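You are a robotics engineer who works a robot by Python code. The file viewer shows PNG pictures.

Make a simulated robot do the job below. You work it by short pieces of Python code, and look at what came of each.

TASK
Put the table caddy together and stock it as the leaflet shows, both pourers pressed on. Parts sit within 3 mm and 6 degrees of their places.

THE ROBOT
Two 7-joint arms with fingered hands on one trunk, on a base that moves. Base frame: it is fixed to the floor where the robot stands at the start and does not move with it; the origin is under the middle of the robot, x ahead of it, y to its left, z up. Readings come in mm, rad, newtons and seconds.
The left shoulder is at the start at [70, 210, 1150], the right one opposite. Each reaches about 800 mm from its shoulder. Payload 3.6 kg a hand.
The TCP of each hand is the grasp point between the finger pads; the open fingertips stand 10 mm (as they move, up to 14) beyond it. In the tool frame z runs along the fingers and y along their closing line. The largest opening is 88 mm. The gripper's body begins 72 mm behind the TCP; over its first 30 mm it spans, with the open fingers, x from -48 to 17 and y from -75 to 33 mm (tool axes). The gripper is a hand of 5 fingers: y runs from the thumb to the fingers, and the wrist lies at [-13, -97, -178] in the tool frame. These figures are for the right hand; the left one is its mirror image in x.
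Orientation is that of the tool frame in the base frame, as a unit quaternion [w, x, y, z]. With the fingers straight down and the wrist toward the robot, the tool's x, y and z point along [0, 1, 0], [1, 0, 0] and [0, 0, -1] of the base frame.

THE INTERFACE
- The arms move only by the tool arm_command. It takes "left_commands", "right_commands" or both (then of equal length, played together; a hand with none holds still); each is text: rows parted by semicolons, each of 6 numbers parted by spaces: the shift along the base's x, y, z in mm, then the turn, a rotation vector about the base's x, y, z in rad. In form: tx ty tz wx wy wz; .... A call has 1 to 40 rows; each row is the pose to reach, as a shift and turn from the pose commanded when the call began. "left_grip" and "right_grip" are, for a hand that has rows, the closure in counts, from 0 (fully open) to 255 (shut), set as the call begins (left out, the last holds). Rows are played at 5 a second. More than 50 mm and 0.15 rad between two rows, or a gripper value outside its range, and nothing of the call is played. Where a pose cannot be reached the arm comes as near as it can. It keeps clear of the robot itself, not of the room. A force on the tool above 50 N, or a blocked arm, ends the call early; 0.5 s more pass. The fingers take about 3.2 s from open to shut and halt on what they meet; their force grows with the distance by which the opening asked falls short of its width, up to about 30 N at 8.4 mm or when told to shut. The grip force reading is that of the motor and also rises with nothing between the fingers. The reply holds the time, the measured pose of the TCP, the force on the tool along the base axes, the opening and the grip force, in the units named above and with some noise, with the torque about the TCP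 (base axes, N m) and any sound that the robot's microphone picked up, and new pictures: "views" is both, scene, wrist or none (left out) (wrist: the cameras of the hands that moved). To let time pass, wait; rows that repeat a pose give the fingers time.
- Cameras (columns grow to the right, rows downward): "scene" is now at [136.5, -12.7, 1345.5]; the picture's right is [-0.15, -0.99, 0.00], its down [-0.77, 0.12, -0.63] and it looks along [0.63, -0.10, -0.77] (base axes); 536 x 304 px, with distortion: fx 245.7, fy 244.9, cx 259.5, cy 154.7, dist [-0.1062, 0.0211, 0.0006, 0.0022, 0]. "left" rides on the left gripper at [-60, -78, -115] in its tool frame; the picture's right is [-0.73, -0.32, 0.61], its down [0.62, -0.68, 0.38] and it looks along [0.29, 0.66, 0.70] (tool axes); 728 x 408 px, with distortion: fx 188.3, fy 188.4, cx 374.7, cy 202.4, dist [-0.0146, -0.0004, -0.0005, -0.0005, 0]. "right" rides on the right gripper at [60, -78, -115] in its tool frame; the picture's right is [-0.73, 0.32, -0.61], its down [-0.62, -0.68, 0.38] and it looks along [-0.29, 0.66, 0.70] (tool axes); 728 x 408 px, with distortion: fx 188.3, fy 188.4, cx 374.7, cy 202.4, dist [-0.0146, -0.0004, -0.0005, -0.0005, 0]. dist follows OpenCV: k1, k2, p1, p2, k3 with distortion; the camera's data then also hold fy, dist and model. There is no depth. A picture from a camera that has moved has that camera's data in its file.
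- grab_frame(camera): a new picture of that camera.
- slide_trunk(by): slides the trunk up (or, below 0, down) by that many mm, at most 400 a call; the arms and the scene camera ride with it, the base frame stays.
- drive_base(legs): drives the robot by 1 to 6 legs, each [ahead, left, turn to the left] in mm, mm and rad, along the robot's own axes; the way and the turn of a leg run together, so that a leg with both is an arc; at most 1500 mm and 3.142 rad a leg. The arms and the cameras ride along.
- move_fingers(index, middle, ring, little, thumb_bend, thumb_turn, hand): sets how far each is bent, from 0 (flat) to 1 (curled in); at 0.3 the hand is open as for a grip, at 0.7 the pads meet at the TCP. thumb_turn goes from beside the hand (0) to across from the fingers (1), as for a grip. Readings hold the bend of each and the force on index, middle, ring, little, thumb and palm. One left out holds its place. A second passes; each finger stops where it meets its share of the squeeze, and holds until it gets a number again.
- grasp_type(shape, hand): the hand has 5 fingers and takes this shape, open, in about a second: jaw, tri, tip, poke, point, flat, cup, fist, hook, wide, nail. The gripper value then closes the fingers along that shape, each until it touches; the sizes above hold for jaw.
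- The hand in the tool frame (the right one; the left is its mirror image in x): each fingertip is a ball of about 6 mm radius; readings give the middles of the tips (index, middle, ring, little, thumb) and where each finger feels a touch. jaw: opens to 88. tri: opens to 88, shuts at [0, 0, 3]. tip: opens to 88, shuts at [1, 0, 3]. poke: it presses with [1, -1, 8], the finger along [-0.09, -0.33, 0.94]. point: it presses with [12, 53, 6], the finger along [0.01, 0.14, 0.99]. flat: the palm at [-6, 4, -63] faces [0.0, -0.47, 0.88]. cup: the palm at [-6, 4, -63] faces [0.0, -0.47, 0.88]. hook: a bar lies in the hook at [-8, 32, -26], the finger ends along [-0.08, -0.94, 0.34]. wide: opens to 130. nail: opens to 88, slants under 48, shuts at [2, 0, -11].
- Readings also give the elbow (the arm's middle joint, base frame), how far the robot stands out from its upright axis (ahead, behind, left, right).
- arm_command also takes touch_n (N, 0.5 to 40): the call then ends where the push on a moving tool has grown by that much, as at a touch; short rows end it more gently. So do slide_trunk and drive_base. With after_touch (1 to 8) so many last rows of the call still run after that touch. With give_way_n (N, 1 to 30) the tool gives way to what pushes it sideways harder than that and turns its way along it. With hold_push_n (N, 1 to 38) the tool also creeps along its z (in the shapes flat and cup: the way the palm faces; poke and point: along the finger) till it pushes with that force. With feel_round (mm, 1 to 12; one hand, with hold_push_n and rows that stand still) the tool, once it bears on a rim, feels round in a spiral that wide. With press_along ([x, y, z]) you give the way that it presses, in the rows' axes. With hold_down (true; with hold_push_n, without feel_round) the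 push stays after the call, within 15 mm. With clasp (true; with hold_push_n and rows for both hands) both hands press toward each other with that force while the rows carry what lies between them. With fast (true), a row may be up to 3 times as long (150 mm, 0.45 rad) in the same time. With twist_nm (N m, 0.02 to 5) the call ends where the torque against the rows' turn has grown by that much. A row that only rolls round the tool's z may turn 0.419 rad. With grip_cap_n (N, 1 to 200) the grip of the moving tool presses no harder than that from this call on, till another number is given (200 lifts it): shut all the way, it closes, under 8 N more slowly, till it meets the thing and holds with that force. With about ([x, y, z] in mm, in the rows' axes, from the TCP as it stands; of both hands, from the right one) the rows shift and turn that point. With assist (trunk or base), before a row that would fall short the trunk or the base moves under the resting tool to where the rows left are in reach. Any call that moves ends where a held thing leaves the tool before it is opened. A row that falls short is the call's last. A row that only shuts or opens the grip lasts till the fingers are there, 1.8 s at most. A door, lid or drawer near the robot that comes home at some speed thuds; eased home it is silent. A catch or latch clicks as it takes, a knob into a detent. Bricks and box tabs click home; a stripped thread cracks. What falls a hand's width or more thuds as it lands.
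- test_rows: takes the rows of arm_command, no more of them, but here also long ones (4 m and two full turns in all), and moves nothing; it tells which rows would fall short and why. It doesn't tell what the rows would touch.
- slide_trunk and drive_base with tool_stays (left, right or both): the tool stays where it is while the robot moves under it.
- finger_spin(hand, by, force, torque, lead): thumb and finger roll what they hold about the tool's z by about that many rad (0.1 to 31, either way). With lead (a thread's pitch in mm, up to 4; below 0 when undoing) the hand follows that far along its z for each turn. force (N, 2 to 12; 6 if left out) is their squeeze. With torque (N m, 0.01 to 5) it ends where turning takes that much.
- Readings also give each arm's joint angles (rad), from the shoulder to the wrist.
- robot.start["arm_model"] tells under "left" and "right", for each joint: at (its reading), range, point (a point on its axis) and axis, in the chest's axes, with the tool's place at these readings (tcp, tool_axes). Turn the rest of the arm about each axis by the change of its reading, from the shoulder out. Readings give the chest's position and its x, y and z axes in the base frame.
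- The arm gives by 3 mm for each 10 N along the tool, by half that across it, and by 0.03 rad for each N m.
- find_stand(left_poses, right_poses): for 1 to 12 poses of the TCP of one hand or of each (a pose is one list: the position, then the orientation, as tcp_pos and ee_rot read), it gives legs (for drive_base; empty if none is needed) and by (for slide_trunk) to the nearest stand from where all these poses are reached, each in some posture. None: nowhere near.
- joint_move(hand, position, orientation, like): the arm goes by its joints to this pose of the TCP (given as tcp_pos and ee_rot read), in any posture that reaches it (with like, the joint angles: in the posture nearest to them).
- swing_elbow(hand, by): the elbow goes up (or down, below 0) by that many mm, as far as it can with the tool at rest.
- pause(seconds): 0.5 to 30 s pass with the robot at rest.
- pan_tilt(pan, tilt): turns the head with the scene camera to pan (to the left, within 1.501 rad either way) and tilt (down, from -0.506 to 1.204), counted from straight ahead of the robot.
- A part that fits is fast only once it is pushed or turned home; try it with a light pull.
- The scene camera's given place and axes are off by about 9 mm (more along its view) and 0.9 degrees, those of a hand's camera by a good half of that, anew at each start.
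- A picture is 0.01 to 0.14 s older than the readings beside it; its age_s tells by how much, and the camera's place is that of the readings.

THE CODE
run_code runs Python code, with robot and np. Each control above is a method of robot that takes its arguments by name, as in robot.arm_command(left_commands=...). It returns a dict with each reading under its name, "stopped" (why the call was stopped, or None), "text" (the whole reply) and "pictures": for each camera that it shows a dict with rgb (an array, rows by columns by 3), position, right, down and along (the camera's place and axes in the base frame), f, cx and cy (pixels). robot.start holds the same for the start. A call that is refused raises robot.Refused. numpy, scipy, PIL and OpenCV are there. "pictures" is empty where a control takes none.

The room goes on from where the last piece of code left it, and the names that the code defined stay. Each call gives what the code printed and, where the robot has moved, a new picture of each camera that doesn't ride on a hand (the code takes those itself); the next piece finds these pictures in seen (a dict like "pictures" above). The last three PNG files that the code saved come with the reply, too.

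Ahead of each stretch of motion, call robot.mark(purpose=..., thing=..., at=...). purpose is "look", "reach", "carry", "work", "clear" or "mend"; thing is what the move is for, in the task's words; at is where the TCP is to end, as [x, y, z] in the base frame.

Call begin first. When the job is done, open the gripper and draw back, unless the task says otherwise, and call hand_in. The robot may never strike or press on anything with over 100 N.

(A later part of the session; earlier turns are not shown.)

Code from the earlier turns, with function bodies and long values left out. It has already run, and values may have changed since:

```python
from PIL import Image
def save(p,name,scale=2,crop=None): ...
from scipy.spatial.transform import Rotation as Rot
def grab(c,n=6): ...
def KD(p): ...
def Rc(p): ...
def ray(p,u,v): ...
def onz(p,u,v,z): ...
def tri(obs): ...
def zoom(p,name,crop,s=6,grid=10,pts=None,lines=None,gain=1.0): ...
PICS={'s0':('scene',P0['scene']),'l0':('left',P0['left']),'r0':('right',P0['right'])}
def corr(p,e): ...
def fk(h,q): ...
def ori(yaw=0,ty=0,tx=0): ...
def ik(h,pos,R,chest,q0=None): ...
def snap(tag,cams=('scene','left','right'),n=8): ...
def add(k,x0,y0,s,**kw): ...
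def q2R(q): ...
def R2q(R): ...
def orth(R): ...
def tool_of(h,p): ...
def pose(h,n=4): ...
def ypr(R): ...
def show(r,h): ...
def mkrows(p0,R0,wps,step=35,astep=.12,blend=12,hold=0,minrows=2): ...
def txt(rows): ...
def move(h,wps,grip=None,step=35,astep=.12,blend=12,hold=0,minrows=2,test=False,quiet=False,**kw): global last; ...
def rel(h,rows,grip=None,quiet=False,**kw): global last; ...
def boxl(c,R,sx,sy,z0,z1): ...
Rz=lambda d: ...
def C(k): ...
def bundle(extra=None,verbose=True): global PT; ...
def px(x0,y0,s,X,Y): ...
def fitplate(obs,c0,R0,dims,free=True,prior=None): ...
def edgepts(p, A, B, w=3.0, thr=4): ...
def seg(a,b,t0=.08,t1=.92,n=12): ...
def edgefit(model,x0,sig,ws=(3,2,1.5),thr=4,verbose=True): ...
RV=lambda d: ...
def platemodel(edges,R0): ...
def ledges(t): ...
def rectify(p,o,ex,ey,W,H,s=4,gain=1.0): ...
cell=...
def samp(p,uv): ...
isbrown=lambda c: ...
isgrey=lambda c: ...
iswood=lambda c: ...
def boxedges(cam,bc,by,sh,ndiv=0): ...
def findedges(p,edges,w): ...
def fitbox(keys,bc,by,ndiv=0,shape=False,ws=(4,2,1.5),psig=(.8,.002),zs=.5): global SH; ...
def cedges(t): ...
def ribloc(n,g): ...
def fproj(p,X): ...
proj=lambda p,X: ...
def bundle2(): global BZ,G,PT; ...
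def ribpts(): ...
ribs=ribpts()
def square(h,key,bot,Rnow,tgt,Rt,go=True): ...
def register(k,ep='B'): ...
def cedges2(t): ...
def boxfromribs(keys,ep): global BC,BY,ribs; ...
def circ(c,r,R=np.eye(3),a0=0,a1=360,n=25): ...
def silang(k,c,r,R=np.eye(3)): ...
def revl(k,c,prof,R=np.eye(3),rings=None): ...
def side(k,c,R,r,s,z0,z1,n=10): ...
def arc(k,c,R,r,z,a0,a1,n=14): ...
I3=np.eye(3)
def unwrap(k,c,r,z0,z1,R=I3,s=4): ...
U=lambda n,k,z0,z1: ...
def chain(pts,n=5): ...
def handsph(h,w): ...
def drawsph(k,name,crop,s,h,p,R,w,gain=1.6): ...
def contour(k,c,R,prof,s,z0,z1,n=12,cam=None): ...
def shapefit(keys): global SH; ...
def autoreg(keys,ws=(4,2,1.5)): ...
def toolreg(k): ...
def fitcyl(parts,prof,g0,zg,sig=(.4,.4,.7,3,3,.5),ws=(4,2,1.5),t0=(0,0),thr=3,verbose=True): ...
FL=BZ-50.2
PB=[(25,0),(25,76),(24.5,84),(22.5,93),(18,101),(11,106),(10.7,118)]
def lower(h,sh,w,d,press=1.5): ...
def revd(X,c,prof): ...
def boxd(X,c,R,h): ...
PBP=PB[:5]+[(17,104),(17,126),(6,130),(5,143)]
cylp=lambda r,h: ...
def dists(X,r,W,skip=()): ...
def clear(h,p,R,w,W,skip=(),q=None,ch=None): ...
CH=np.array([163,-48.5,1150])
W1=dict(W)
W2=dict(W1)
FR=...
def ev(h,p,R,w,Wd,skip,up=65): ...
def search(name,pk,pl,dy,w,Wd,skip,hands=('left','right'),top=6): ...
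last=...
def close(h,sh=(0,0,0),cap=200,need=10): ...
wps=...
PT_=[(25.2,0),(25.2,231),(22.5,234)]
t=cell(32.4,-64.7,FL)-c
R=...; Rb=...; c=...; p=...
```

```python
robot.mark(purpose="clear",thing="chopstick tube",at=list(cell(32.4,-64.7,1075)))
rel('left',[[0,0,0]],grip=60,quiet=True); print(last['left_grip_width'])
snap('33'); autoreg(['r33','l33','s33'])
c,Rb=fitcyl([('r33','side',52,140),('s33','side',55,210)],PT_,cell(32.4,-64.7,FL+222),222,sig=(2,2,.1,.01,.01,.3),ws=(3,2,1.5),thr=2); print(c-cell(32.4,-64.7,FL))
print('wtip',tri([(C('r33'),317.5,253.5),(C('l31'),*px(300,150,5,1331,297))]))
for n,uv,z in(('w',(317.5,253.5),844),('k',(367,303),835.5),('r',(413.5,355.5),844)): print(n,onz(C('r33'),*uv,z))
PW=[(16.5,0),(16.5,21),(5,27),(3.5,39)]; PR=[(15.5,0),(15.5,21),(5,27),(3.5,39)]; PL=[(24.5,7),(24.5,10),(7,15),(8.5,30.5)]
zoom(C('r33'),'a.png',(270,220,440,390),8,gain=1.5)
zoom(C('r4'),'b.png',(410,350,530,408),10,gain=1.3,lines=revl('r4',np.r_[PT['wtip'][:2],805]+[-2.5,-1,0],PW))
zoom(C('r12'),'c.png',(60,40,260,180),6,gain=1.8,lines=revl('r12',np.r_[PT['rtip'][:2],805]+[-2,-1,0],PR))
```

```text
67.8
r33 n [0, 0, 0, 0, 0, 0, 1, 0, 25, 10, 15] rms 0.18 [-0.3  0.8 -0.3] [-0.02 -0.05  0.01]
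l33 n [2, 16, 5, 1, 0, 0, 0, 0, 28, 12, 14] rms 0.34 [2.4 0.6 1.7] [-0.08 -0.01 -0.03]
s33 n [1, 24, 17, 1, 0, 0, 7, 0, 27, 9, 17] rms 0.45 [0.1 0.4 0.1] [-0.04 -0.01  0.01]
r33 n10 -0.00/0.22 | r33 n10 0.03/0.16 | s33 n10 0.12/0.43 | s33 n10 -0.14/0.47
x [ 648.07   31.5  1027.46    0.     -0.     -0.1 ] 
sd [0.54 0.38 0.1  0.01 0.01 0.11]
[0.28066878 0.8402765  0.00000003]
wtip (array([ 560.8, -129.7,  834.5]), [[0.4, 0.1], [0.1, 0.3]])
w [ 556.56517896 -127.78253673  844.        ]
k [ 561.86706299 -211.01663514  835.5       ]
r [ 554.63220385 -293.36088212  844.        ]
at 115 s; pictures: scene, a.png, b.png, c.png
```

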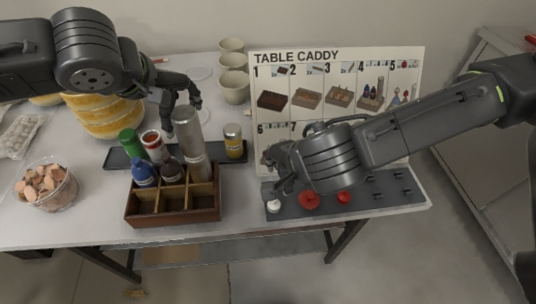

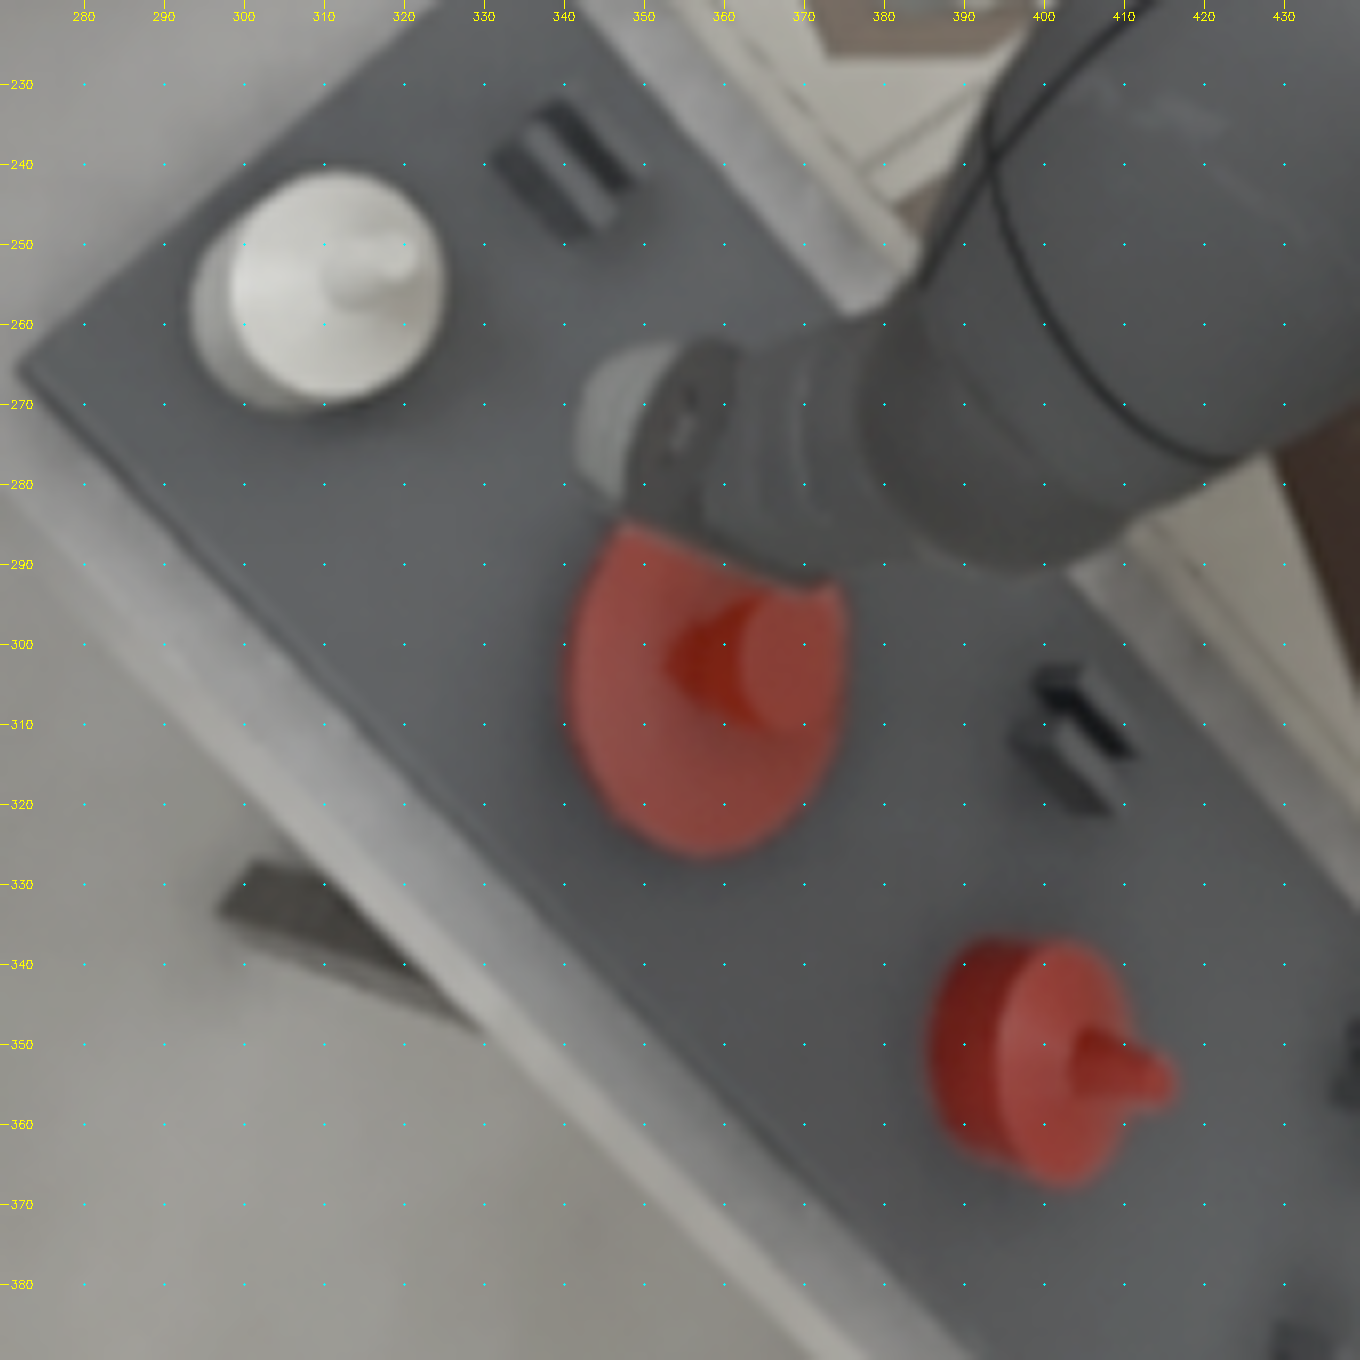

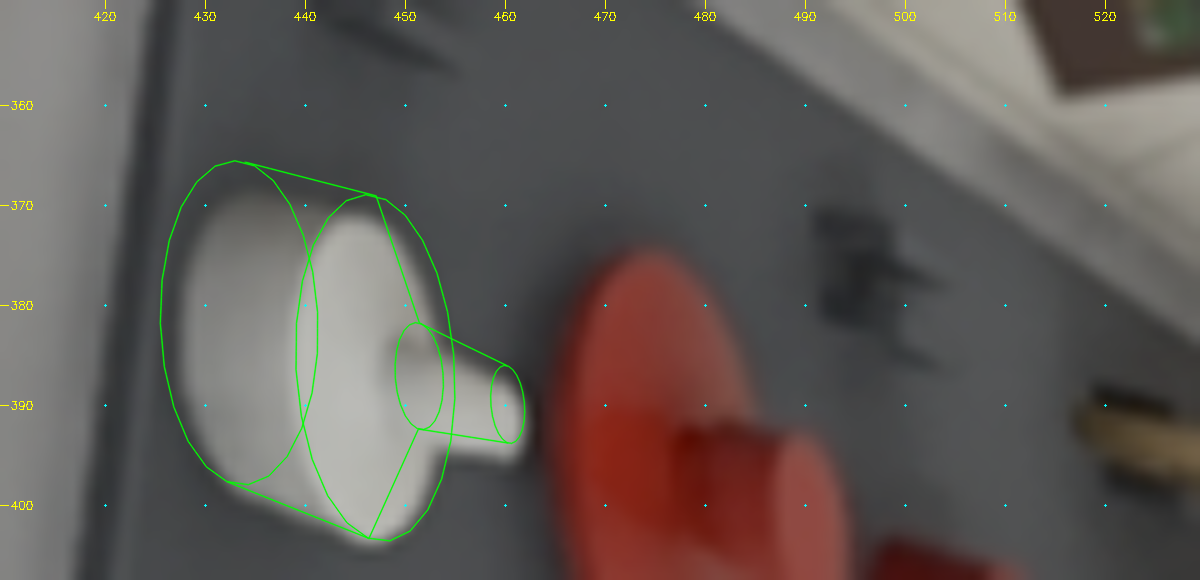

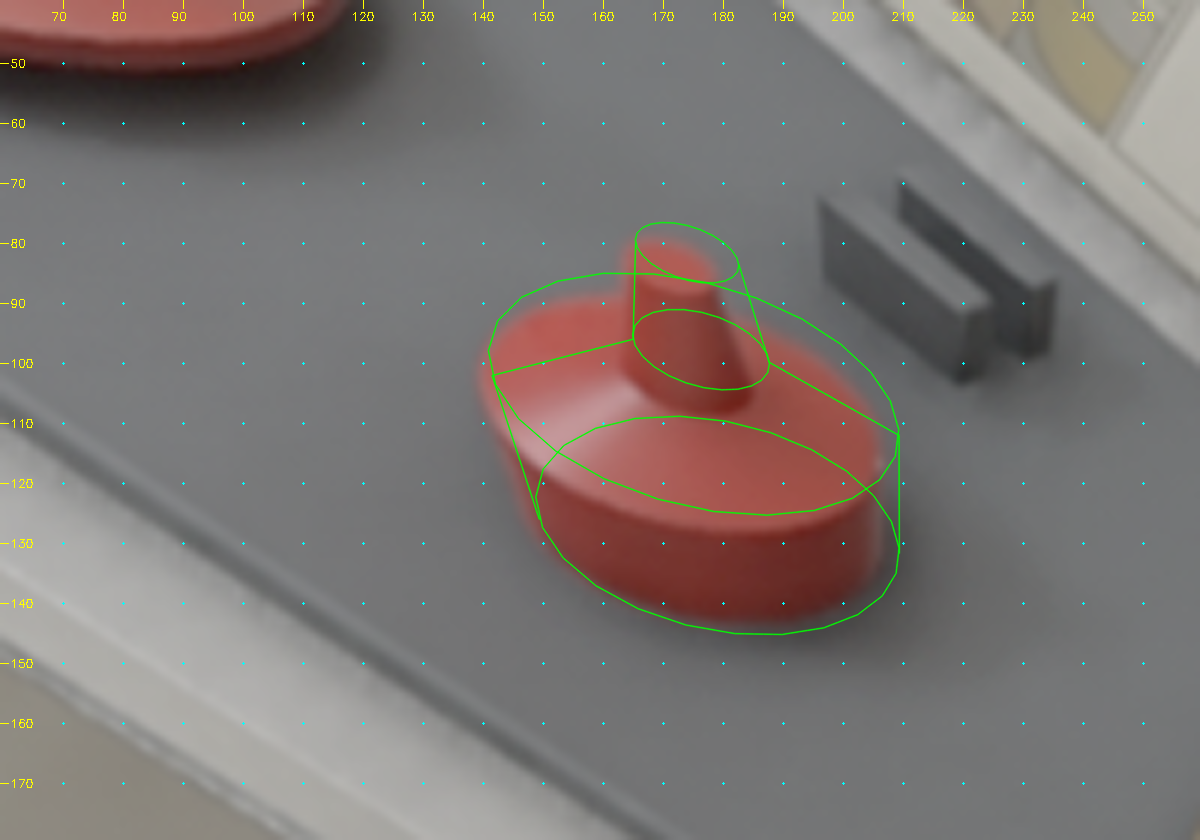

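```python
def capm(ks):
    def m(x):
        c=x[:3];o=[]
        for k in ks: o+=[arc(k,c,I3,x[3],0,-70,70),arc(k,c,I3,x[3],x[4],-80,80),arc(k,c,I3,x[3],x[4],90,150,8),arc(k,c,I3,x[3],x[4],210,270,8)]
        return o
    return m
xr=edgefit(capm(['r12','r33','s33']),[557.5,-294,807,15,18],[3,3,2,1,2])
xw=edgefit(capm(['r33','l31','s33']),[560,-128,807,15,18],[3,3,2,1,2])
PC=[(15,0),(15,18),(4.7,23),(3.2,36)]
zoom(C('r33'),'a.png',(270,220,440,390),5,gain=1.5,lines=revl('r33',xr[:3],PC)+revl('r33',xw[:3],PC))
W=W1
def pathcheck(h,wps,w,skip=(),obj=None,**kw):
    p0,R0=pose(h); rows=mkrows(p0,R0,wps,**kw); q=np.array(last[h+'_joint angles']); out=[]
    rr=np.vstack([np.zeros(6),rows])
    for a,b in zip(rr,rr[1:]):
        cs=[]
        for t in(.5,1):
            r_=a+(b-a)*t; p=p0+r_[:3];R=Rot.from_rotvec(r_[3:]).as_matrix()@R0; q,e,m=ik(h,p,R,CH,q)
            cs.append(clear(h,p,R,w,W,skip,q,CH))
            if obj is not None:
                X=p+obj@R.T; D=dists(X,0,W,skip); n=min(D,key=D.get); cs.append((round(D[n],1),'obj-'+n))
        c=min(cs); out.append('%d,%d,%d %s:%.0f m%.2f'%(*p,c[1],c[0],m if e<1 else -e))
    print(' | '.join(out)); print(robot.test_rows(**{h+'_commands':txt(rows)})['text'].split('\n')[0]); return rows
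p,R=pose('left'); g=np.r_[xr[:2],xr[2]+14]
wl=[((p[0],p[1],1085),R),((590,-200,1075),ori(-58)),((g[0],g[1],890),ori(-58)),((g[0],g[1],865),ori(-58))]
rowsl=pathcheck('left',wl,68,step=32,blend=14)
print(ev('left',g,ori(-58),46,W,()))
```

```text
r12 n14 0.16/0.25 | r12 n14 0.14/0.15 | r12 n8 -0.35/0.14 | r12 n8 0.06/0.16 | r33 n14 -0.50/0.64 | r33 n14 -0.61/0.64 | r33 n8 -0.58/0.45 | r33 n8 0.81/0.13 | s33 n14 0.05/0.23 | s33 n14 -0.33/0.19 | s33 n8 0.41/0.10 | s33 n8 1.12/0.31
x [ 557.34 -294.76  809.08   14.86   16.08] 
sd [0.09 0.08 0.19 0.05 0.2 ]
r33 n12 -0.36/0.23 | r33 n14 -0.23/0.21 | r33 n8 -0.11/0.08 | r33 n8 0.03/0.09 | l31 n13 0.15/0.47 | l31 n14 0.11/0.15 | l31 n8 0.20/0.07 | l31 n8 -0.08/0.06 | s33 n13 0.37/0.40 | s33 n14 0.31/0.42 | s33 n8 0.15/0.19 | s33 n6 -0.02/0.74
x [ 560.79 -127.91  805.41   15.33   15.95] 
sd [0.12 0.12 0.62 0.07 0.61]
647,32,1040 steel:8 m0.42 | 647,31,1065 steel:13 m0.37 | 644,19,1082 steel:30 m0.38 | 637,-9,1083 steel:38 m0.40 | 629,-39,1081 steel:45 m0.40 | 622,-69,1080 steel:60 m0.44 | 614,-99,1079 steel:82 m0.45 | 607,-129,1078 steel:106 m0.47 | 600,-159,1076 steel:132 m0.47 | 592,-188,1073 leaf:148 m0.48 | 586,-209,1056 leaf:149 m0.49 | 581,-223,1029 leaf:140 m0.48 | 577,-237,1002 leaf:130 m0.43 | 572,-251,975 steel:120 m0.38 | 567,-265,947 steel:100 m0.33 | 562,-279,920 steel:82 m0.29 | 558,-291,892 steel:67 m0.25 | 557,-294,873 steel:60 m0.24 | 557,-294,865 steel:58 m0.24
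left hand would fall short: row 13, 14, 15, 16, 17, 18, 19 (row 13: the arm would meet the other arm; short by 31.0 mm and 0.0 rad; the last pose is in reach with the trunk moved by -200.0 mm; with assist the robot looks for a place from which the rows are in reach)
((np.float64(62.6), 'steel'), np.float64(0.24))
at 115 s; pictures: scene, a.png
```

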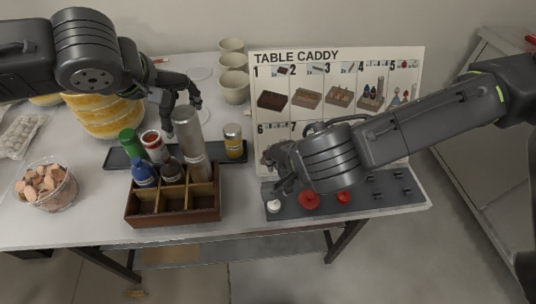

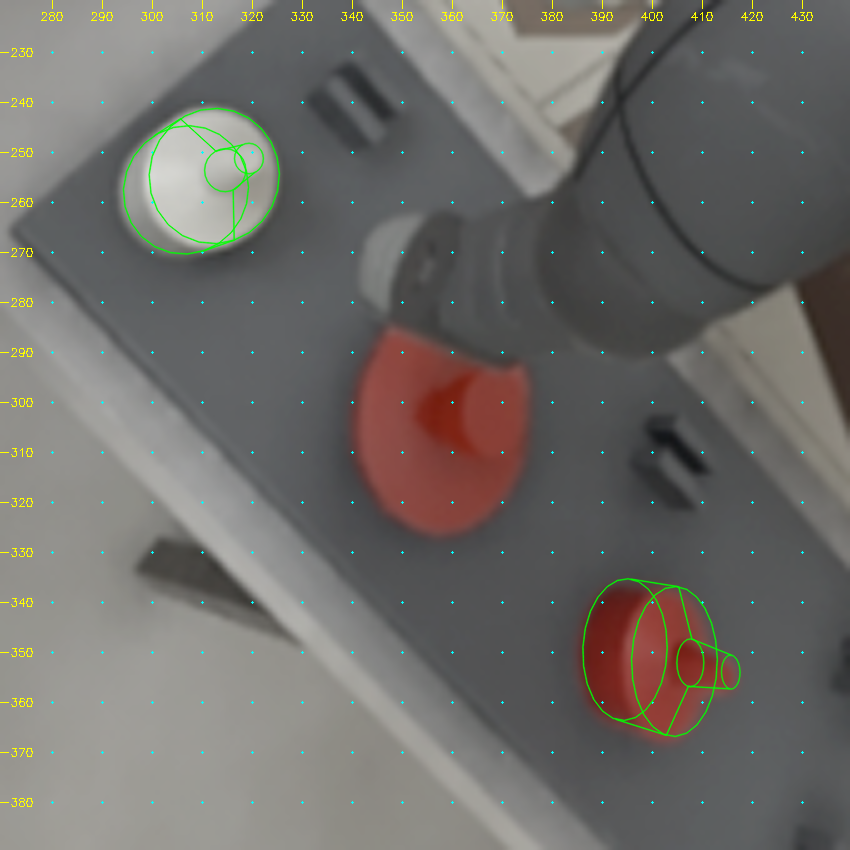

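```python
g=np.array([556.3,-294.3,819])
robot.mark(purpose="reach",thing="red pourer",at=list(g))
pr,Rr=pose('right')
rowsr=mkrows(pr,Rr,[((545,-490,970),ori(20))],step=36)
p,R=pose('left')
rowsl=mkrows(p,R,[((p[0],p[1],1085),R),((590,-200,1075),ori(-58)),((g[0],g[1],890),ori(-58)),((g[0],g[1],850),ori(-58))],step=32,blend=14)
rowsr=np.vstack([rowsr]+[rowsr[-1:]]*(len(rowsl)-len(rowsr)))
t=robot.test_rows(left_commands=txt(rowsl),right_commands=txt(rowsr))['text']; print(t)
if 'every row is in reach' in t:
    last=robot.arm_command(left_commands=txt(rowsl),right_commands=txt(rowsr)); show(last,'left')
    snap('34')
    zoom(C('l34'),'a.png',(280,120,560,380),5,gain=1.5,lines=revl('l34',(g[0],g[1],807),PC))
```

```text
right hand would fall short: row 4, 5 (row 4: joint 4 at its end (1 is at the shoulder); short by 36.0 mm and 0.017 rad; another posture of the arm reaches the last pose; with assist the robot looks for a place from which the rows are in reach)
left fingertips at the last pose, as now bent (base frame): [[570.0, -334.0, 847.0], [583.0, -326.0, 847.0], [571.0, -280.0, 896.0], [578.0, -274.0, 902.0], [534.0, -262.0, 847.0]]
right fingertips at the last pose, as now bent (base frame): [[570.0, -472.0, 968.0], [575.0, -486.0, 967.0], [547.0, -512.0, 1017.0], [548.0, -521.0, 1022.0], [515.0, -500.0, 968.0]]
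at 115 s; pictures: scene
```

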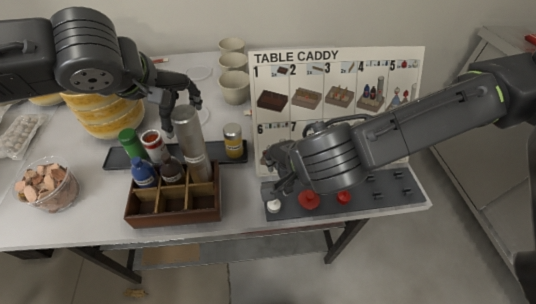

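```python
rowsr=pathcheck('right',[((605,-230,955),ori(20)),((595,-500,970),ori(20))],47,step=36)
rowsr=np.vstack([rowsr]+[rowsr[-1:]]*(len(rowsl)-len(rowsr)))
t=robot.test_rows(left_commands=txt(rowsl),right_commands=txt(rowsr))['text']; print(t)
if 'every row is in reach' in t:
    last=robot.arm_command(left_commands=txt(rowsl),right_commands=txt(rowsr)); show(last,'left')
    snap('34')
    zoom(C('l34'),'a.png',(280,120,560,380),5,gain=1.5,lines=revl('l34',(g[0],g[1],807),PC))
    save(PICS['r34'][1],'b.png',2)
```

```text
567,-146,927 leaf:98 m0.08 | 578,-171,935 leaf:93 m0.09 | 591,-200,945 leaf:86 m0.13 | 602,-230,953 leaf:81 m0.17 | 603,-264,956 leaf:81 m0.19 | 602,-298,958 leaf:82 m0.21 | 601,-332,960 leaf:84 m0.25 | 599,-366,962 leaf:87 m0.31 | 598,-400,964 leaf:89 m0.37 | 597,-434,966 leaf:91 m0.45 | 596,-468,968 leaf:93 m0.54 | 595,-490,969 leaf:94 m0.58 | 595,-500,970 leaf:95 m0.57
every row is in reach
every row is in reach
left fingertips at the last pose, as now bent (base frame): [[570.0, -334.0, 847.0], [583.0, -326.0, 847.0], [571.0, -280.0, 896.0], [578.0, -274.0, 902.0], [534.0, -262.0, 847.0]]
right fingertips at the last pose, as now bent (base frame): [[620.0, -482.0, 968.0], [625.0, -496.0, 967.0], [597.0, -522.0, 1017.0], [598.0, -531.0, 1022.0], [565.0, -510.0, 968.0]]
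t 120.3 stopped: None
   tcp_pos [555.3, -297.4, 850.6]
   wrist_force [-0.5, 0.7, 0.4]
   torque [0.01, 0.0, -0.02]
   grip_width 67.8
   finger_force 0.0
   finger forces [0.0, 0.0, 0.1, 0.0, 0.1, 0.0]
   fingertips [[-8.7, 39.7, 3.1], [6.9, 39.1, 3.0], [21.2, -5.2, -46.4], [30.1, -7.3, -51.9], [-0.7, -41.1, 3.6]]
   joint angles [1.269, -0.147, -1.667, 1.503, 0.82, -1.009, 0.81]
   ypr [ -0.17  -0.19 -57.95] chest [162.0, -52.6, 1148.2]
  >> left joints allow a turn about the tool's z of: [1.396, -0.873]
  >> right joints allow a turn about the tool's z of: [1.047, -1.047]
at 120 s; pictures: scene, a.png, b.png
```

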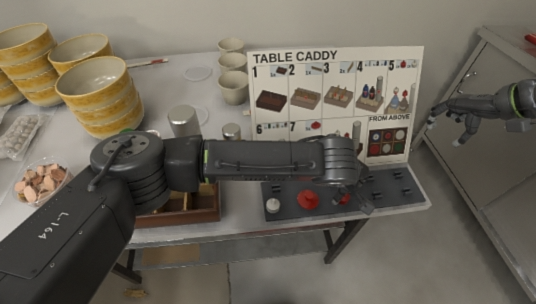

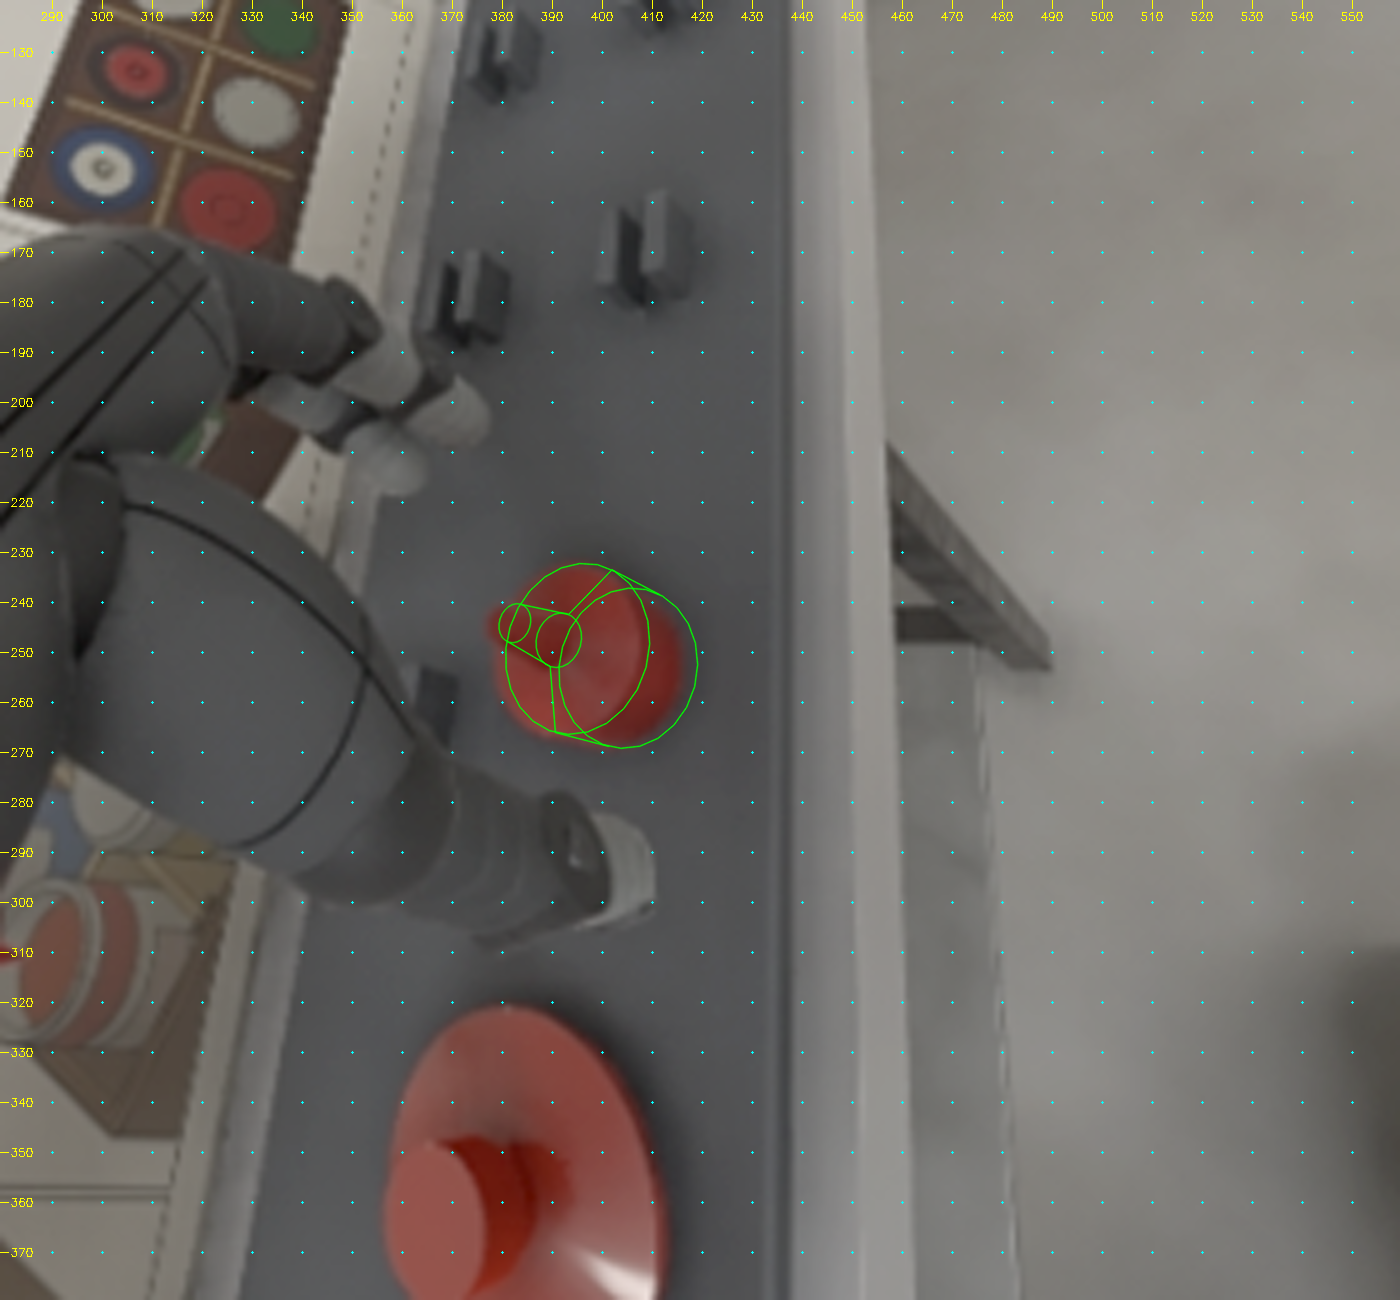

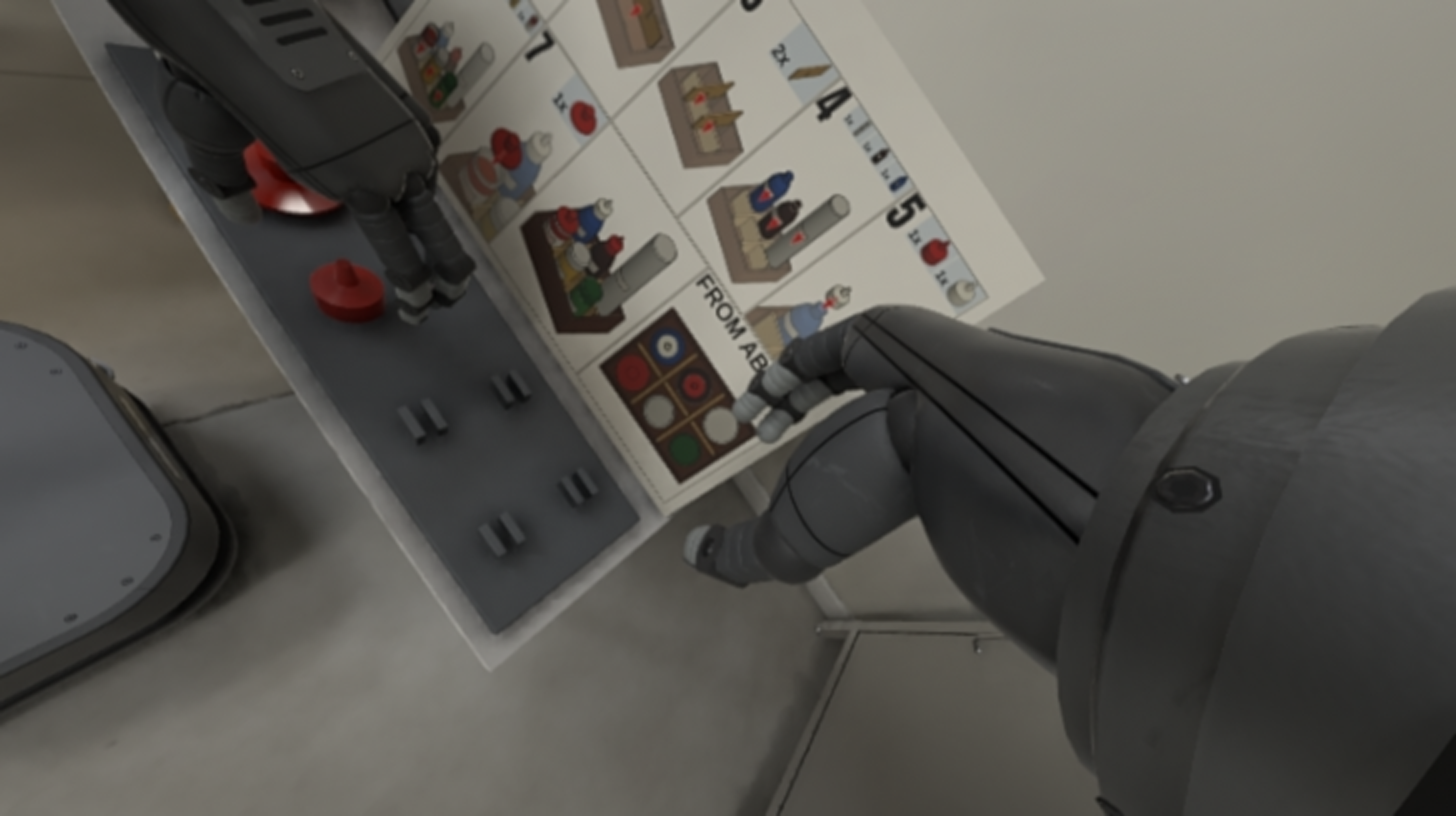

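```python
import inspect
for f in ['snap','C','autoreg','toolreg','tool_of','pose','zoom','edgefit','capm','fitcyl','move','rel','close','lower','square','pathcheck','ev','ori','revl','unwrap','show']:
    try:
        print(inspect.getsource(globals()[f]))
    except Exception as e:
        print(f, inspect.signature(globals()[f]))
print(PC,PB,PBP,PL)
print(W)
print(W2)
print(FR)
```

```text
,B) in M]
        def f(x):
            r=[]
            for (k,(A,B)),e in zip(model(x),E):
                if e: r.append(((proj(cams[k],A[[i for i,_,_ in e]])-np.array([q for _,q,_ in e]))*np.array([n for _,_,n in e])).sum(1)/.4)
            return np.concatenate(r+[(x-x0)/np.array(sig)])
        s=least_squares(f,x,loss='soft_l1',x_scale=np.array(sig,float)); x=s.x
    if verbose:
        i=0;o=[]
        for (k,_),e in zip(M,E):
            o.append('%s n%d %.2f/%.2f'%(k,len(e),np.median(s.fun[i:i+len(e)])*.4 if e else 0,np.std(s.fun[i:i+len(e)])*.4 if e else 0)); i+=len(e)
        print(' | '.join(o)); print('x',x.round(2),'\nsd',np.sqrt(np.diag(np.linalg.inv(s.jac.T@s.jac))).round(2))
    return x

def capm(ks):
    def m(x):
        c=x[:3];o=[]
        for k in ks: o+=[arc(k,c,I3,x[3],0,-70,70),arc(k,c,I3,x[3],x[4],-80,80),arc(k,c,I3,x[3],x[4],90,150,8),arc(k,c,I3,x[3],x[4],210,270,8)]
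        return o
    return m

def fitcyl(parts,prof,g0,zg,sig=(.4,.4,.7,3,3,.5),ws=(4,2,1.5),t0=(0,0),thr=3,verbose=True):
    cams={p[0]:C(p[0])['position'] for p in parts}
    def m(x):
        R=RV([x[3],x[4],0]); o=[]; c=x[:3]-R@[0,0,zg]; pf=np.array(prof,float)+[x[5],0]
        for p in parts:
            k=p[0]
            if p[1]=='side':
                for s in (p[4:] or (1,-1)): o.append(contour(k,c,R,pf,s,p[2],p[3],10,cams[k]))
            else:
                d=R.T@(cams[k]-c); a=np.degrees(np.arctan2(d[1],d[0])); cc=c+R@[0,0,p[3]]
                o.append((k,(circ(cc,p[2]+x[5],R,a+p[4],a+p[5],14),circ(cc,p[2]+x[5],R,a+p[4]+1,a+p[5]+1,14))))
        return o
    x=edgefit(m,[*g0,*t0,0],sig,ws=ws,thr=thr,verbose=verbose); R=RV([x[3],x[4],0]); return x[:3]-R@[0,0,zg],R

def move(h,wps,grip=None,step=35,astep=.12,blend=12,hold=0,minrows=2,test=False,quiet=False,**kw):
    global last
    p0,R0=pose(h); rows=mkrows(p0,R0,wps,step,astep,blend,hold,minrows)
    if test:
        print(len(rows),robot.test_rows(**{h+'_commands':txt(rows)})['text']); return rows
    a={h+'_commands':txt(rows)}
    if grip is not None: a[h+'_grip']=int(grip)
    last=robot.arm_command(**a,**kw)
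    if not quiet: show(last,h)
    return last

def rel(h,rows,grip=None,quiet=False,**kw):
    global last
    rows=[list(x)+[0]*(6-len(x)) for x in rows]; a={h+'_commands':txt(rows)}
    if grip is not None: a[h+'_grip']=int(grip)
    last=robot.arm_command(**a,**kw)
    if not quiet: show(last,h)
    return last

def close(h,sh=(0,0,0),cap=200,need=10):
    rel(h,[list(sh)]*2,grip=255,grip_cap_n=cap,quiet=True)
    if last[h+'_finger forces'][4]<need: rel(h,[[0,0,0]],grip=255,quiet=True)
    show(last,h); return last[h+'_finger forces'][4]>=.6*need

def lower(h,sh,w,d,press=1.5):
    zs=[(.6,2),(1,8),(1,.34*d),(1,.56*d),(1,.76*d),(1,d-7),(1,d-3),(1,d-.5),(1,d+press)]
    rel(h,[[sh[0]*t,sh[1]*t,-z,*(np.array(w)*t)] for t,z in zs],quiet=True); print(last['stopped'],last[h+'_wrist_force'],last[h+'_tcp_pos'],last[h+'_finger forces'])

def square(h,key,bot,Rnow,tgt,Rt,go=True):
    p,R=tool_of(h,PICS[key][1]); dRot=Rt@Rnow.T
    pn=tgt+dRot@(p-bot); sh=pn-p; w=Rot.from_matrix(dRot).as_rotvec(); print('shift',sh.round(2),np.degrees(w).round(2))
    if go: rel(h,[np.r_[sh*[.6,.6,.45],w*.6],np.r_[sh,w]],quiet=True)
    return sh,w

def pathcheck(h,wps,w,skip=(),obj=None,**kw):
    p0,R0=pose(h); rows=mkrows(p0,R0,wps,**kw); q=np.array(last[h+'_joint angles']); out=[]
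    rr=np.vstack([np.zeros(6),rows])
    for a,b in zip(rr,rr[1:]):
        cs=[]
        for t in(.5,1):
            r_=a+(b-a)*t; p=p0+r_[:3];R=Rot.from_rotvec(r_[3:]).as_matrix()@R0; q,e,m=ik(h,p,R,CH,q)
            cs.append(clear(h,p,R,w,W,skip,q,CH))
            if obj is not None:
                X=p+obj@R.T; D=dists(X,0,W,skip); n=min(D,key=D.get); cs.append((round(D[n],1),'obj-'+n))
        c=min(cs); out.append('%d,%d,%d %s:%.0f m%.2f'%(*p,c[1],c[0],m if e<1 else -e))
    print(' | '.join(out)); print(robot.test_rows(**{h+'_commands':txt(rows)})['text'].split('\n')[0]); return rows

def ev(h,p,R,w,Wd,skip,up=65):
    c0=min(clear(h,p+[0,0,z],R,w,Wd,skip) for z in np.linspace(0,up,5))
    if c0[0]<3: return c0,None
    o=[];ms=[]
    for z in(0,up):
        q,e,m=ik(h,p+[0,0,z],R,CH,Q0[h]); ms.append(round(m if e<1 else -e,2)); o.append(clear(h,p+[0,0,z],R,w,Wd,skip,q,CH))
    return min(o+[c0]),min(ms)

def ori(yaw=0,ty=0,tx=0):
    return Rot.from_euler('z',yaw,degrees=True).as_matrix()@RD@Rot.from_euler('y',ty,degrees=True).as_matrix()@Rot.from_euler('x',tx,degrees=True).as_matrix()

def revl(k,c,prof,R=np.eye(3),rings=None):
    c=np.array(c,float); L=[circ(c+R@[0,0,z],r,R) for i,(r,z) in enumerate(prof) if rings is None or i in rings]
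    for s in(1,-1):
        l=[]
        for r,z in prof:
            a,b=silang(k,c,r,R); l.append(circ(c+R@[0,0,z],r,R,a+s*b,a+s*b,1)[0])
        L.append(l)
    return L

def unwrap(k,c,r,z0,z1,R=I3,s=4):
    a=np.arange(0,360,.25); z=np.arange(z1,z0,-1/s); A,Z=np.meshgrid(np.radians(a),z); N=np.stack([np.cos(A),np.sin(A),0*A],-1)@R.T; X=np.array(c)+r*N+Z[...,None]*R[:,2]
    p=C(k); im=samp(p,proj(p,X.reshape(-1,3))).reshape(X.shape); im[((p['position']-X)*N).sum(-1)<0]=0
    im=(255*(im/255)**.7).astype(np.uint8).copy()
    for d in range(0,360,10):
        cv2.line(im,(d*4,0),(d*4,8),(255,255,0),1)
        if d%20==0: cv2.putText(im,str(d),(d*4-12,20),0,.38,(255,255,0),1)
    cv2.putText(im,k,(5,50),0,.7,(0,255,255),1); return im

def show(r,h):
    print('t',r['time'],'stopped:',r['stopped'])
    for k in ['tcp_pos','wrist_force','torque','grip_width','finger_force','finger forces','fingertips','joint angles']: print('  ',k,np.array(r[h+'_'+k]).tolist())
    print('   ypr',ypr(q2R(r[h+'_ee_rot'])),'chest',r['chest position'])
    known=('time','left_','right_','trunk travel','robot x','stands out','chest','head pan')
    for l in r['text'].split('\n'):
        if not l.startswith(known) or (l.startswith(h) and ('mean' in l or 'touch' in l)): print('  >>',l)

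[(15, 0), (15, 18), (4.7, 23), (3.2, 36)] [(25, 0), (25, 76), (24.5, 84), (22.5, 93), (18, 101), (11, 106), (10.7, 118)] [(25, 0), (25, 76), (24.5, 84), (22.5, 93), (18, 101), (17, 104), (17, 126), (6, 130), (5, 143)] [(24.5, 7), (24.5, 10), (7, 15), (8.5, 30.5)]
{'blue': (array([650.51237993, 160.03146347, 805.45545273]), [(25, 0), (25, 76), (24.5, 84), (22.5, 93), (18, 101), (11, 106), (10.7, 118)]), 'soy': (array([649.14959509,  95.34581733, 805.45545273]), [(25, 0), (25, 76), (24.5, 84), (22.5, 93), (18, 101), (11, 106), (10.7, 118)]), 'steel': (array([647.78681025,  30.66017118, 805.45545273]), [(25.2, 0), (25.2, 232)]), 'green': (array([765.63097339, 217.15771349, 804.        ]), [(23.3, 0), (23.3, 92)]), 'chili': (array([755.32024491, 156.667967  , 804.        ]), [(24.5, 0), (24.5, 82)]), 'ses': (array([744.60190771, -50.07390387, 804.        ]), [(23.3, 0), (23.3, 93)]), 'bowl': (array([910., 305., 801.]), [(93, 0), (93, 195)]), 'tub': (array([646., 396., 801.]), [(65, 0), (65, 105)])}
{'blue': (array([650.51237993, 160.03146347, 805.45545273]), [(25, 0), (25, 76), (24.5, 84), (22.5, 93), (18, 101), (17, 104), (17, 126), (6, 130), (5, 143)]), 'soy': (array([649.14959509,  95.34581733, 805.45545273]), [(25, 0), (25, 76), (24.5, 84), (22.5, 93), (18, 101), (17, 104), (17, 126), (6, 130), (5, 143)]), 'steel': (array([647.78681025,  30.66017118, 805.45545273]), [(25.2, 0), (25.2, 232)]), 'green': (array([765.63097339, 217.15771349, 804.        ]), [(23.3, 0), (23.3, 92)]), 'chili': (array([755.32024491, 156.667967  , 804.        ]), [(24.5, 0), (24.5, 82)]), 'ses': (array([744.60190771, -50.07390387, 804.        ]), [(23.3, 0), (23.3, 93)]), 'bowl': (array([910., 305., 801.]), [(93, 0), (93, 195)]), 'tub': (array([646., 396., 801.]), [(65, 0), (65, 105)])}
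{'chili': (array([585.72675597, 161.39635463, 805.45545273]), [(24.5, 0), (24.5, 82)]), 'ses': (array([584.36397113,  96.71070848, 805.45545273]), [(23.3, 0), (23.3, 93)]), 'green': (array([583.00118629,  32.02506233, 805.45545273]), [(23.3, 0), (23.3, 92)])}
at 120 s; pictures: none, as the robot has not moved
```

```python
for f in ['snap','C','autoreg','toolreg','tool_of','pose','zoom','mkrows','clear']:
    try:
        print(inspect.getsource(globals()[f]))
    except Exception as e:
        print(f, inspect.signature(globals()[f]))
x=edgefit(capm(['l34']),[558,-294,807,15,16],[3,3,.7,.3,.5])
p,R=tool_of('left',PICS['l34'][1]); print(p,ypr(R),pose('left')[0])
k='l34'; c=proj(C(k),np.array([x[:3]]))[0]; print(c)
zoom(C(k),'a.png',(int(c[0]-70),int(c[1]-60),int(c[0]+70),int(c[1]+40)),8,lines=revl(k,x[:3],[(15,0),(15,16),(4.7,23),(3.2,36)]))
save(PICS[k][0],'b.png',2)
```

```text
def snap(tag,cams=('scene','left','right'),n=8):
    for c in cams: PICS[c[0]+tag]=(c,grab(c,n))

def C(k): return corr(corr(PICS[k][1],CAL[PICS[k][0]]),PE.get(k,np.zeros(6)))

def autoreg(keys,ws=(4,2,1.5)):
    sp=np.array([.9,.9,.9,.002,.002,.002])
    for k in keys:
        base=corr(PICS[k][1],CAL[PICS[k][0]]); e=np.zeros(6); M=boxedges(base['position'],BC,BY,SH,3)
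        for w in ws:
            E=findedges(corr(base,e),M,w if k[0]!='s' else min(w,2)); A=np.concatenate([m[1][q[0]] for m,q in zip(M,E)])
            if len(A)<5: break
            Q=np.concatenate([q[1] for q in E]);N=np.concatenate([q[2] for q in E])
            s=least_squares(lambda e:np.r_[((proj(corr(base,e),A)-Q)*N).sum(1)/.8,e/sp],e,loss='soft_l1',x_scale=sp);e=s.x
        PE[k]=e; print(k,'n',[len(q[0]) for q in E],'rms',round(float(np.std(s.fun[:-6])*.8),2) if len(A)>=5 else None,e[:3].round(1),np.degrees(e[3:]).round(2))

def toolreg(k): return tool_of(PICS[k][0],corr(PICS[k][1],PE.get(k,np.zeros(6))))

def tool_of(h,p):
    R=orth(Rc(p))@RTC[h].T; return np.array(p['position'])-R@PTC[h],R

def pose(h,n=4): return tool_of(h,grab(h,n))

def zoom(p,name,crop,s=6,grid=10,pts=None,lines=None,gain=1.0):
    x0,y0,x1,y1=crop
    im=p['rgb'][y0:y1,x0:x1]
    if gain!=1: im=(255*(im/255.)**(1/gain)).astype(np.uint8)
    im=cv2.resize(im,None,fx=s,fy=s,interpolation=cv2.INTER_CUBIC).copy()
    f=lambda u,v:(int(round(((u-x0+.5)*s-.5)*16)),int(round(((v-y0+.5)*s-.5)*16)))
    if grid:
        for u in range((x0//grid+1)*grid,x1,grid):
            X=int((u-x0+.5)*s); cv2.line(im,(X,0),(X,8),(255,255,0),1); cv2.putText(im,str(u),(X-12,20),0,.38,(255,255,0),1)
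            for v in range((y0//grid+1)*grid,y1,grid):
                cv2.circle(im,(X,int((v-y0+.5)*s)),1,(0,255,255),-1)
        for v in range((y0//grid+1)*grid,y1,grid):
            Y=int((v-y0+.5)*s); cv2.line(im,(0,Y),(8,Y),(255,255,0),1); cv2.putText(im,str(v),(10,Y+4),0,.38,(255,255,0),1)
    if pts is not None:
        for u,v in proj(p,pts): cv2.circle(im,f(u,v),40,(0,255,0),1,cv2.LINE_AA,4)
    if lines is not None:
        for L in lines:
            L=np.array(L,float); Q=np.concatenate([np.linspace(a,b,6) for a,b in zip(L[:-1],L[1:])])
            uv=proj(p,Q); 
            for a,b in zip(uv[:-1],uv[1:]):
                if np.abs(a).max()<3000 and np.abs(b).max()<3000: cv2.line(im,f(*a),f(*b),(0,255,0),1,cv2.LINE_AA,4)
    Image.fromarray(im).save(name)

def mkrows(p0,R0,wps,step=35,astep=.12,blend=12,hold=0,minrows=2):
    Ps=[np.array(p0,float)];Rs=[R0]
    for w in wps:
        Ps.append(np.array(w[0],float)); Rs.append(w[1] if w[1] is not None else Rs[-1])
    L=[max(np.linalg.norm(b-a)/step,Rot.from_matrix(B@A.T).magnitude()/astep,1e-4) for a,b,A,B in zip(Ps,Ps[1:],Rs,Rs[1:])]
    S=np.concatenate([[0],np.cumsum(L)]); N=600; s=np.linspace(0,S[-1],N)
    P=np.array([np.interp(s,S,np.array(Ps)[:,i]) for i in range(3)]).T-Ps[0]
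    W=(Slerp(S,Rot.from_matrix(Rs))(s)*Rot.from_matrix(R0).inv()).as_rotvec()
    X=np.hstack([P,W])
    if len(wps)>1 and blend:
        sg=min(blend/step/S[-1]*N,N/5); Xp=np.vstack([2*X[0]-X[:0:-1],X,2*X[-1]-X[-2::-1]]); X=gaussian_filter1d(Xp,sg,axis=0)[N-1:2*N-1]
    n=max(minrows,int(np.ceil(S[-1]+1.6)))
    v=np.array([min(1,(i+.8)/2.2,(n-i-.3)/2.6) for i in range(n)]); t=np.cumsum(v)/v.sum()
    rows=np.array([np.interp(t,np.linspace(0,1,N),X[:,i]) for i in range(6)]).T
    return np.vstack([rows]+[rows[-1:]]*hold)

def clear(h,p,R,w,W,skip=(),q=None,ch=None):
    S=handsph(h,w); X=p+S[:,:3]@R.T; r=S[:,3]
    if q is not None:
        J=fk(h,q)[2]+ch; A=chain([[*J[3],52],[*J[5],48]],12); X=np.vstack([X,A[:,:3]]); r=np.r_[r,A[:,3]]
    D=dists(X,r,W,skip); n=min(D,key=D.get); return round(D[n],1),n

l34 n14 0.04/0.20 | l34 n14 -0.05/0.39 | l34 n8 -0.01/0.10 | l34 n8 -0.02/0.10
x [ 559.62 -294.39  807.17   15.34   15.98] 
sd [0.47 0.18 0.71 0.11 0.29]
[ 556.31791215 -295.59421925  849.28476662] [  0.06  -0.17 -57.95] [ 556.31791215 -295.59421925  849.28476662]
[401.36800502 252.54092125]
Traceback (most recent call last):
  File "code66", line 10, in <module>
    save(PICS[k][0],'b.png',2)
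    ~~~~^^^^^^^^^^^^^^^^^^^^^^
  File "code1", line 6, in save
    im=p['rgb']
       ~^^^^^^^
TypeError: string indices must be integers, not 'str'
at 120 s; pictures: a.png
```

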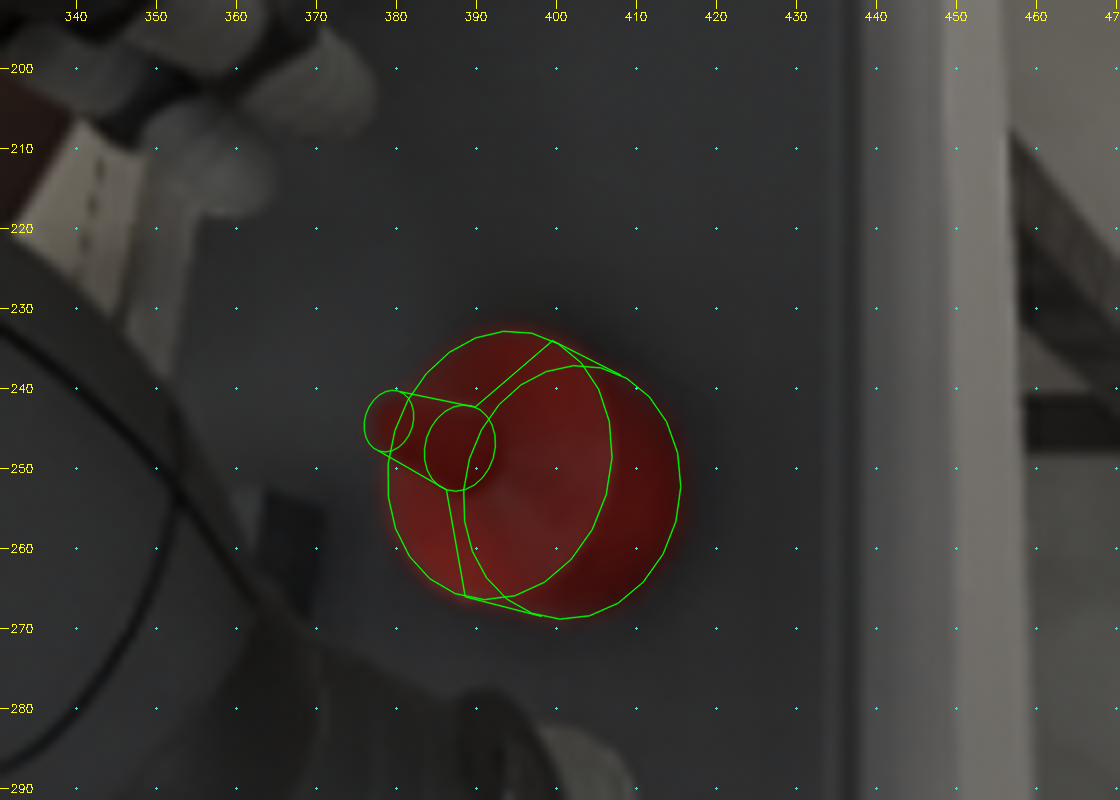

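```python
print(last['left_fingertips'],last['left_tcp_pos'])
print(last['text'])
zoom(C('s34'),'a.png',(60,20,460,240),3,grid=20,gain=1.3)
```

```text
[[-8.7, 39.7, 3.1], [6.9, 39.1, 3.0], [21.2, -5.2, -46.4], [30.1, -7.3, -51.9], [-0.7, -41.1, 3.6]] [555.3, -297.4, 850.6]
time: 120.3
left_tcp_pos: [555.3, -297.4, 850.6]
left_ee_rot: [0.002, 0.961, 0.276, -0.001]
left_wrist_force: [-0.5, 0.7, 0.4]
left_torque: [0.01, 0.0, -0.02]
left_grip_width: 67.8
left_finger_force: 0.0
left_shape: tri
left_bend: [0.39, 0.39, 0.95, 0.96, 0.39, 0.99]
left_finger forces: [0.0, 0.0, 0.1, 0.0, 0.1, 0.0]
left_fingertips: [[-8.7, 39.7, 3.1], [6.9, 39.1, 3.0], [21.2, -5.2, -46.4], [30.1, -7.3, -51.9], [-0.7, -41.1, 3.6]]
left_joint angles: [1.269, -0.147, -1.667, 1.503, 0.82, -1.009, 0.81]
left_elbow: [515.0, 88.9, 1057.5]
right_tcp_pos: [593.9, -498.6, 971.4]
right_ee_rot: [-0.001, 0.573, 0.82, 0.003]
right_wrist_force: [-0.1, 0.5, 0.1]
right_torque: [0.0, 0.05, 0.0]
right_grip_width: 46.6
right_finger_force: 0.1
right_shape: tri
right_bend: [0.48, 0.48, 0.95, 0.96, 0.5, 1.0]
right_finger forces: [0.0, 0.1, 0.0, 0.0, 0.0, 0.0]
right_fingertips: [[8.0, 30.8, 2.9], [-6.6, 30.5, 3.5], [-21.4, -5.0, -47.2], [-29.7, -6.8, -52.5], [1.1, -30.7, 2.3]]
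right_joint angles: [2.142, 1.744, -2.058, 1.904, 1.628, -1.033, -0.197]
right_elbow: [213.6, -566.0, 1117.6]
left joints allow a turn about the tool's z of: [1.396, -0.873]
right joints allow a turn about the tool's z of: [1.047, -1.047]
trunk travel left (down, up): [-684.0, 256.0]
robot x, y, heading: [160.6, -53.2, 0.003]
stands out: [492.0, 267.0, 268.0, 578.0]
chest position: [162.0, -52.6, 1148.2]
chest axes: [[1.0, 0.0001, -0.0022], [-0.0001, 1.0, 0.0023], [0.0022, -0.0023, 1.0]]
head pan, tilt: [-0.154, 0.883]
at 120 s; pictures: a.png
```

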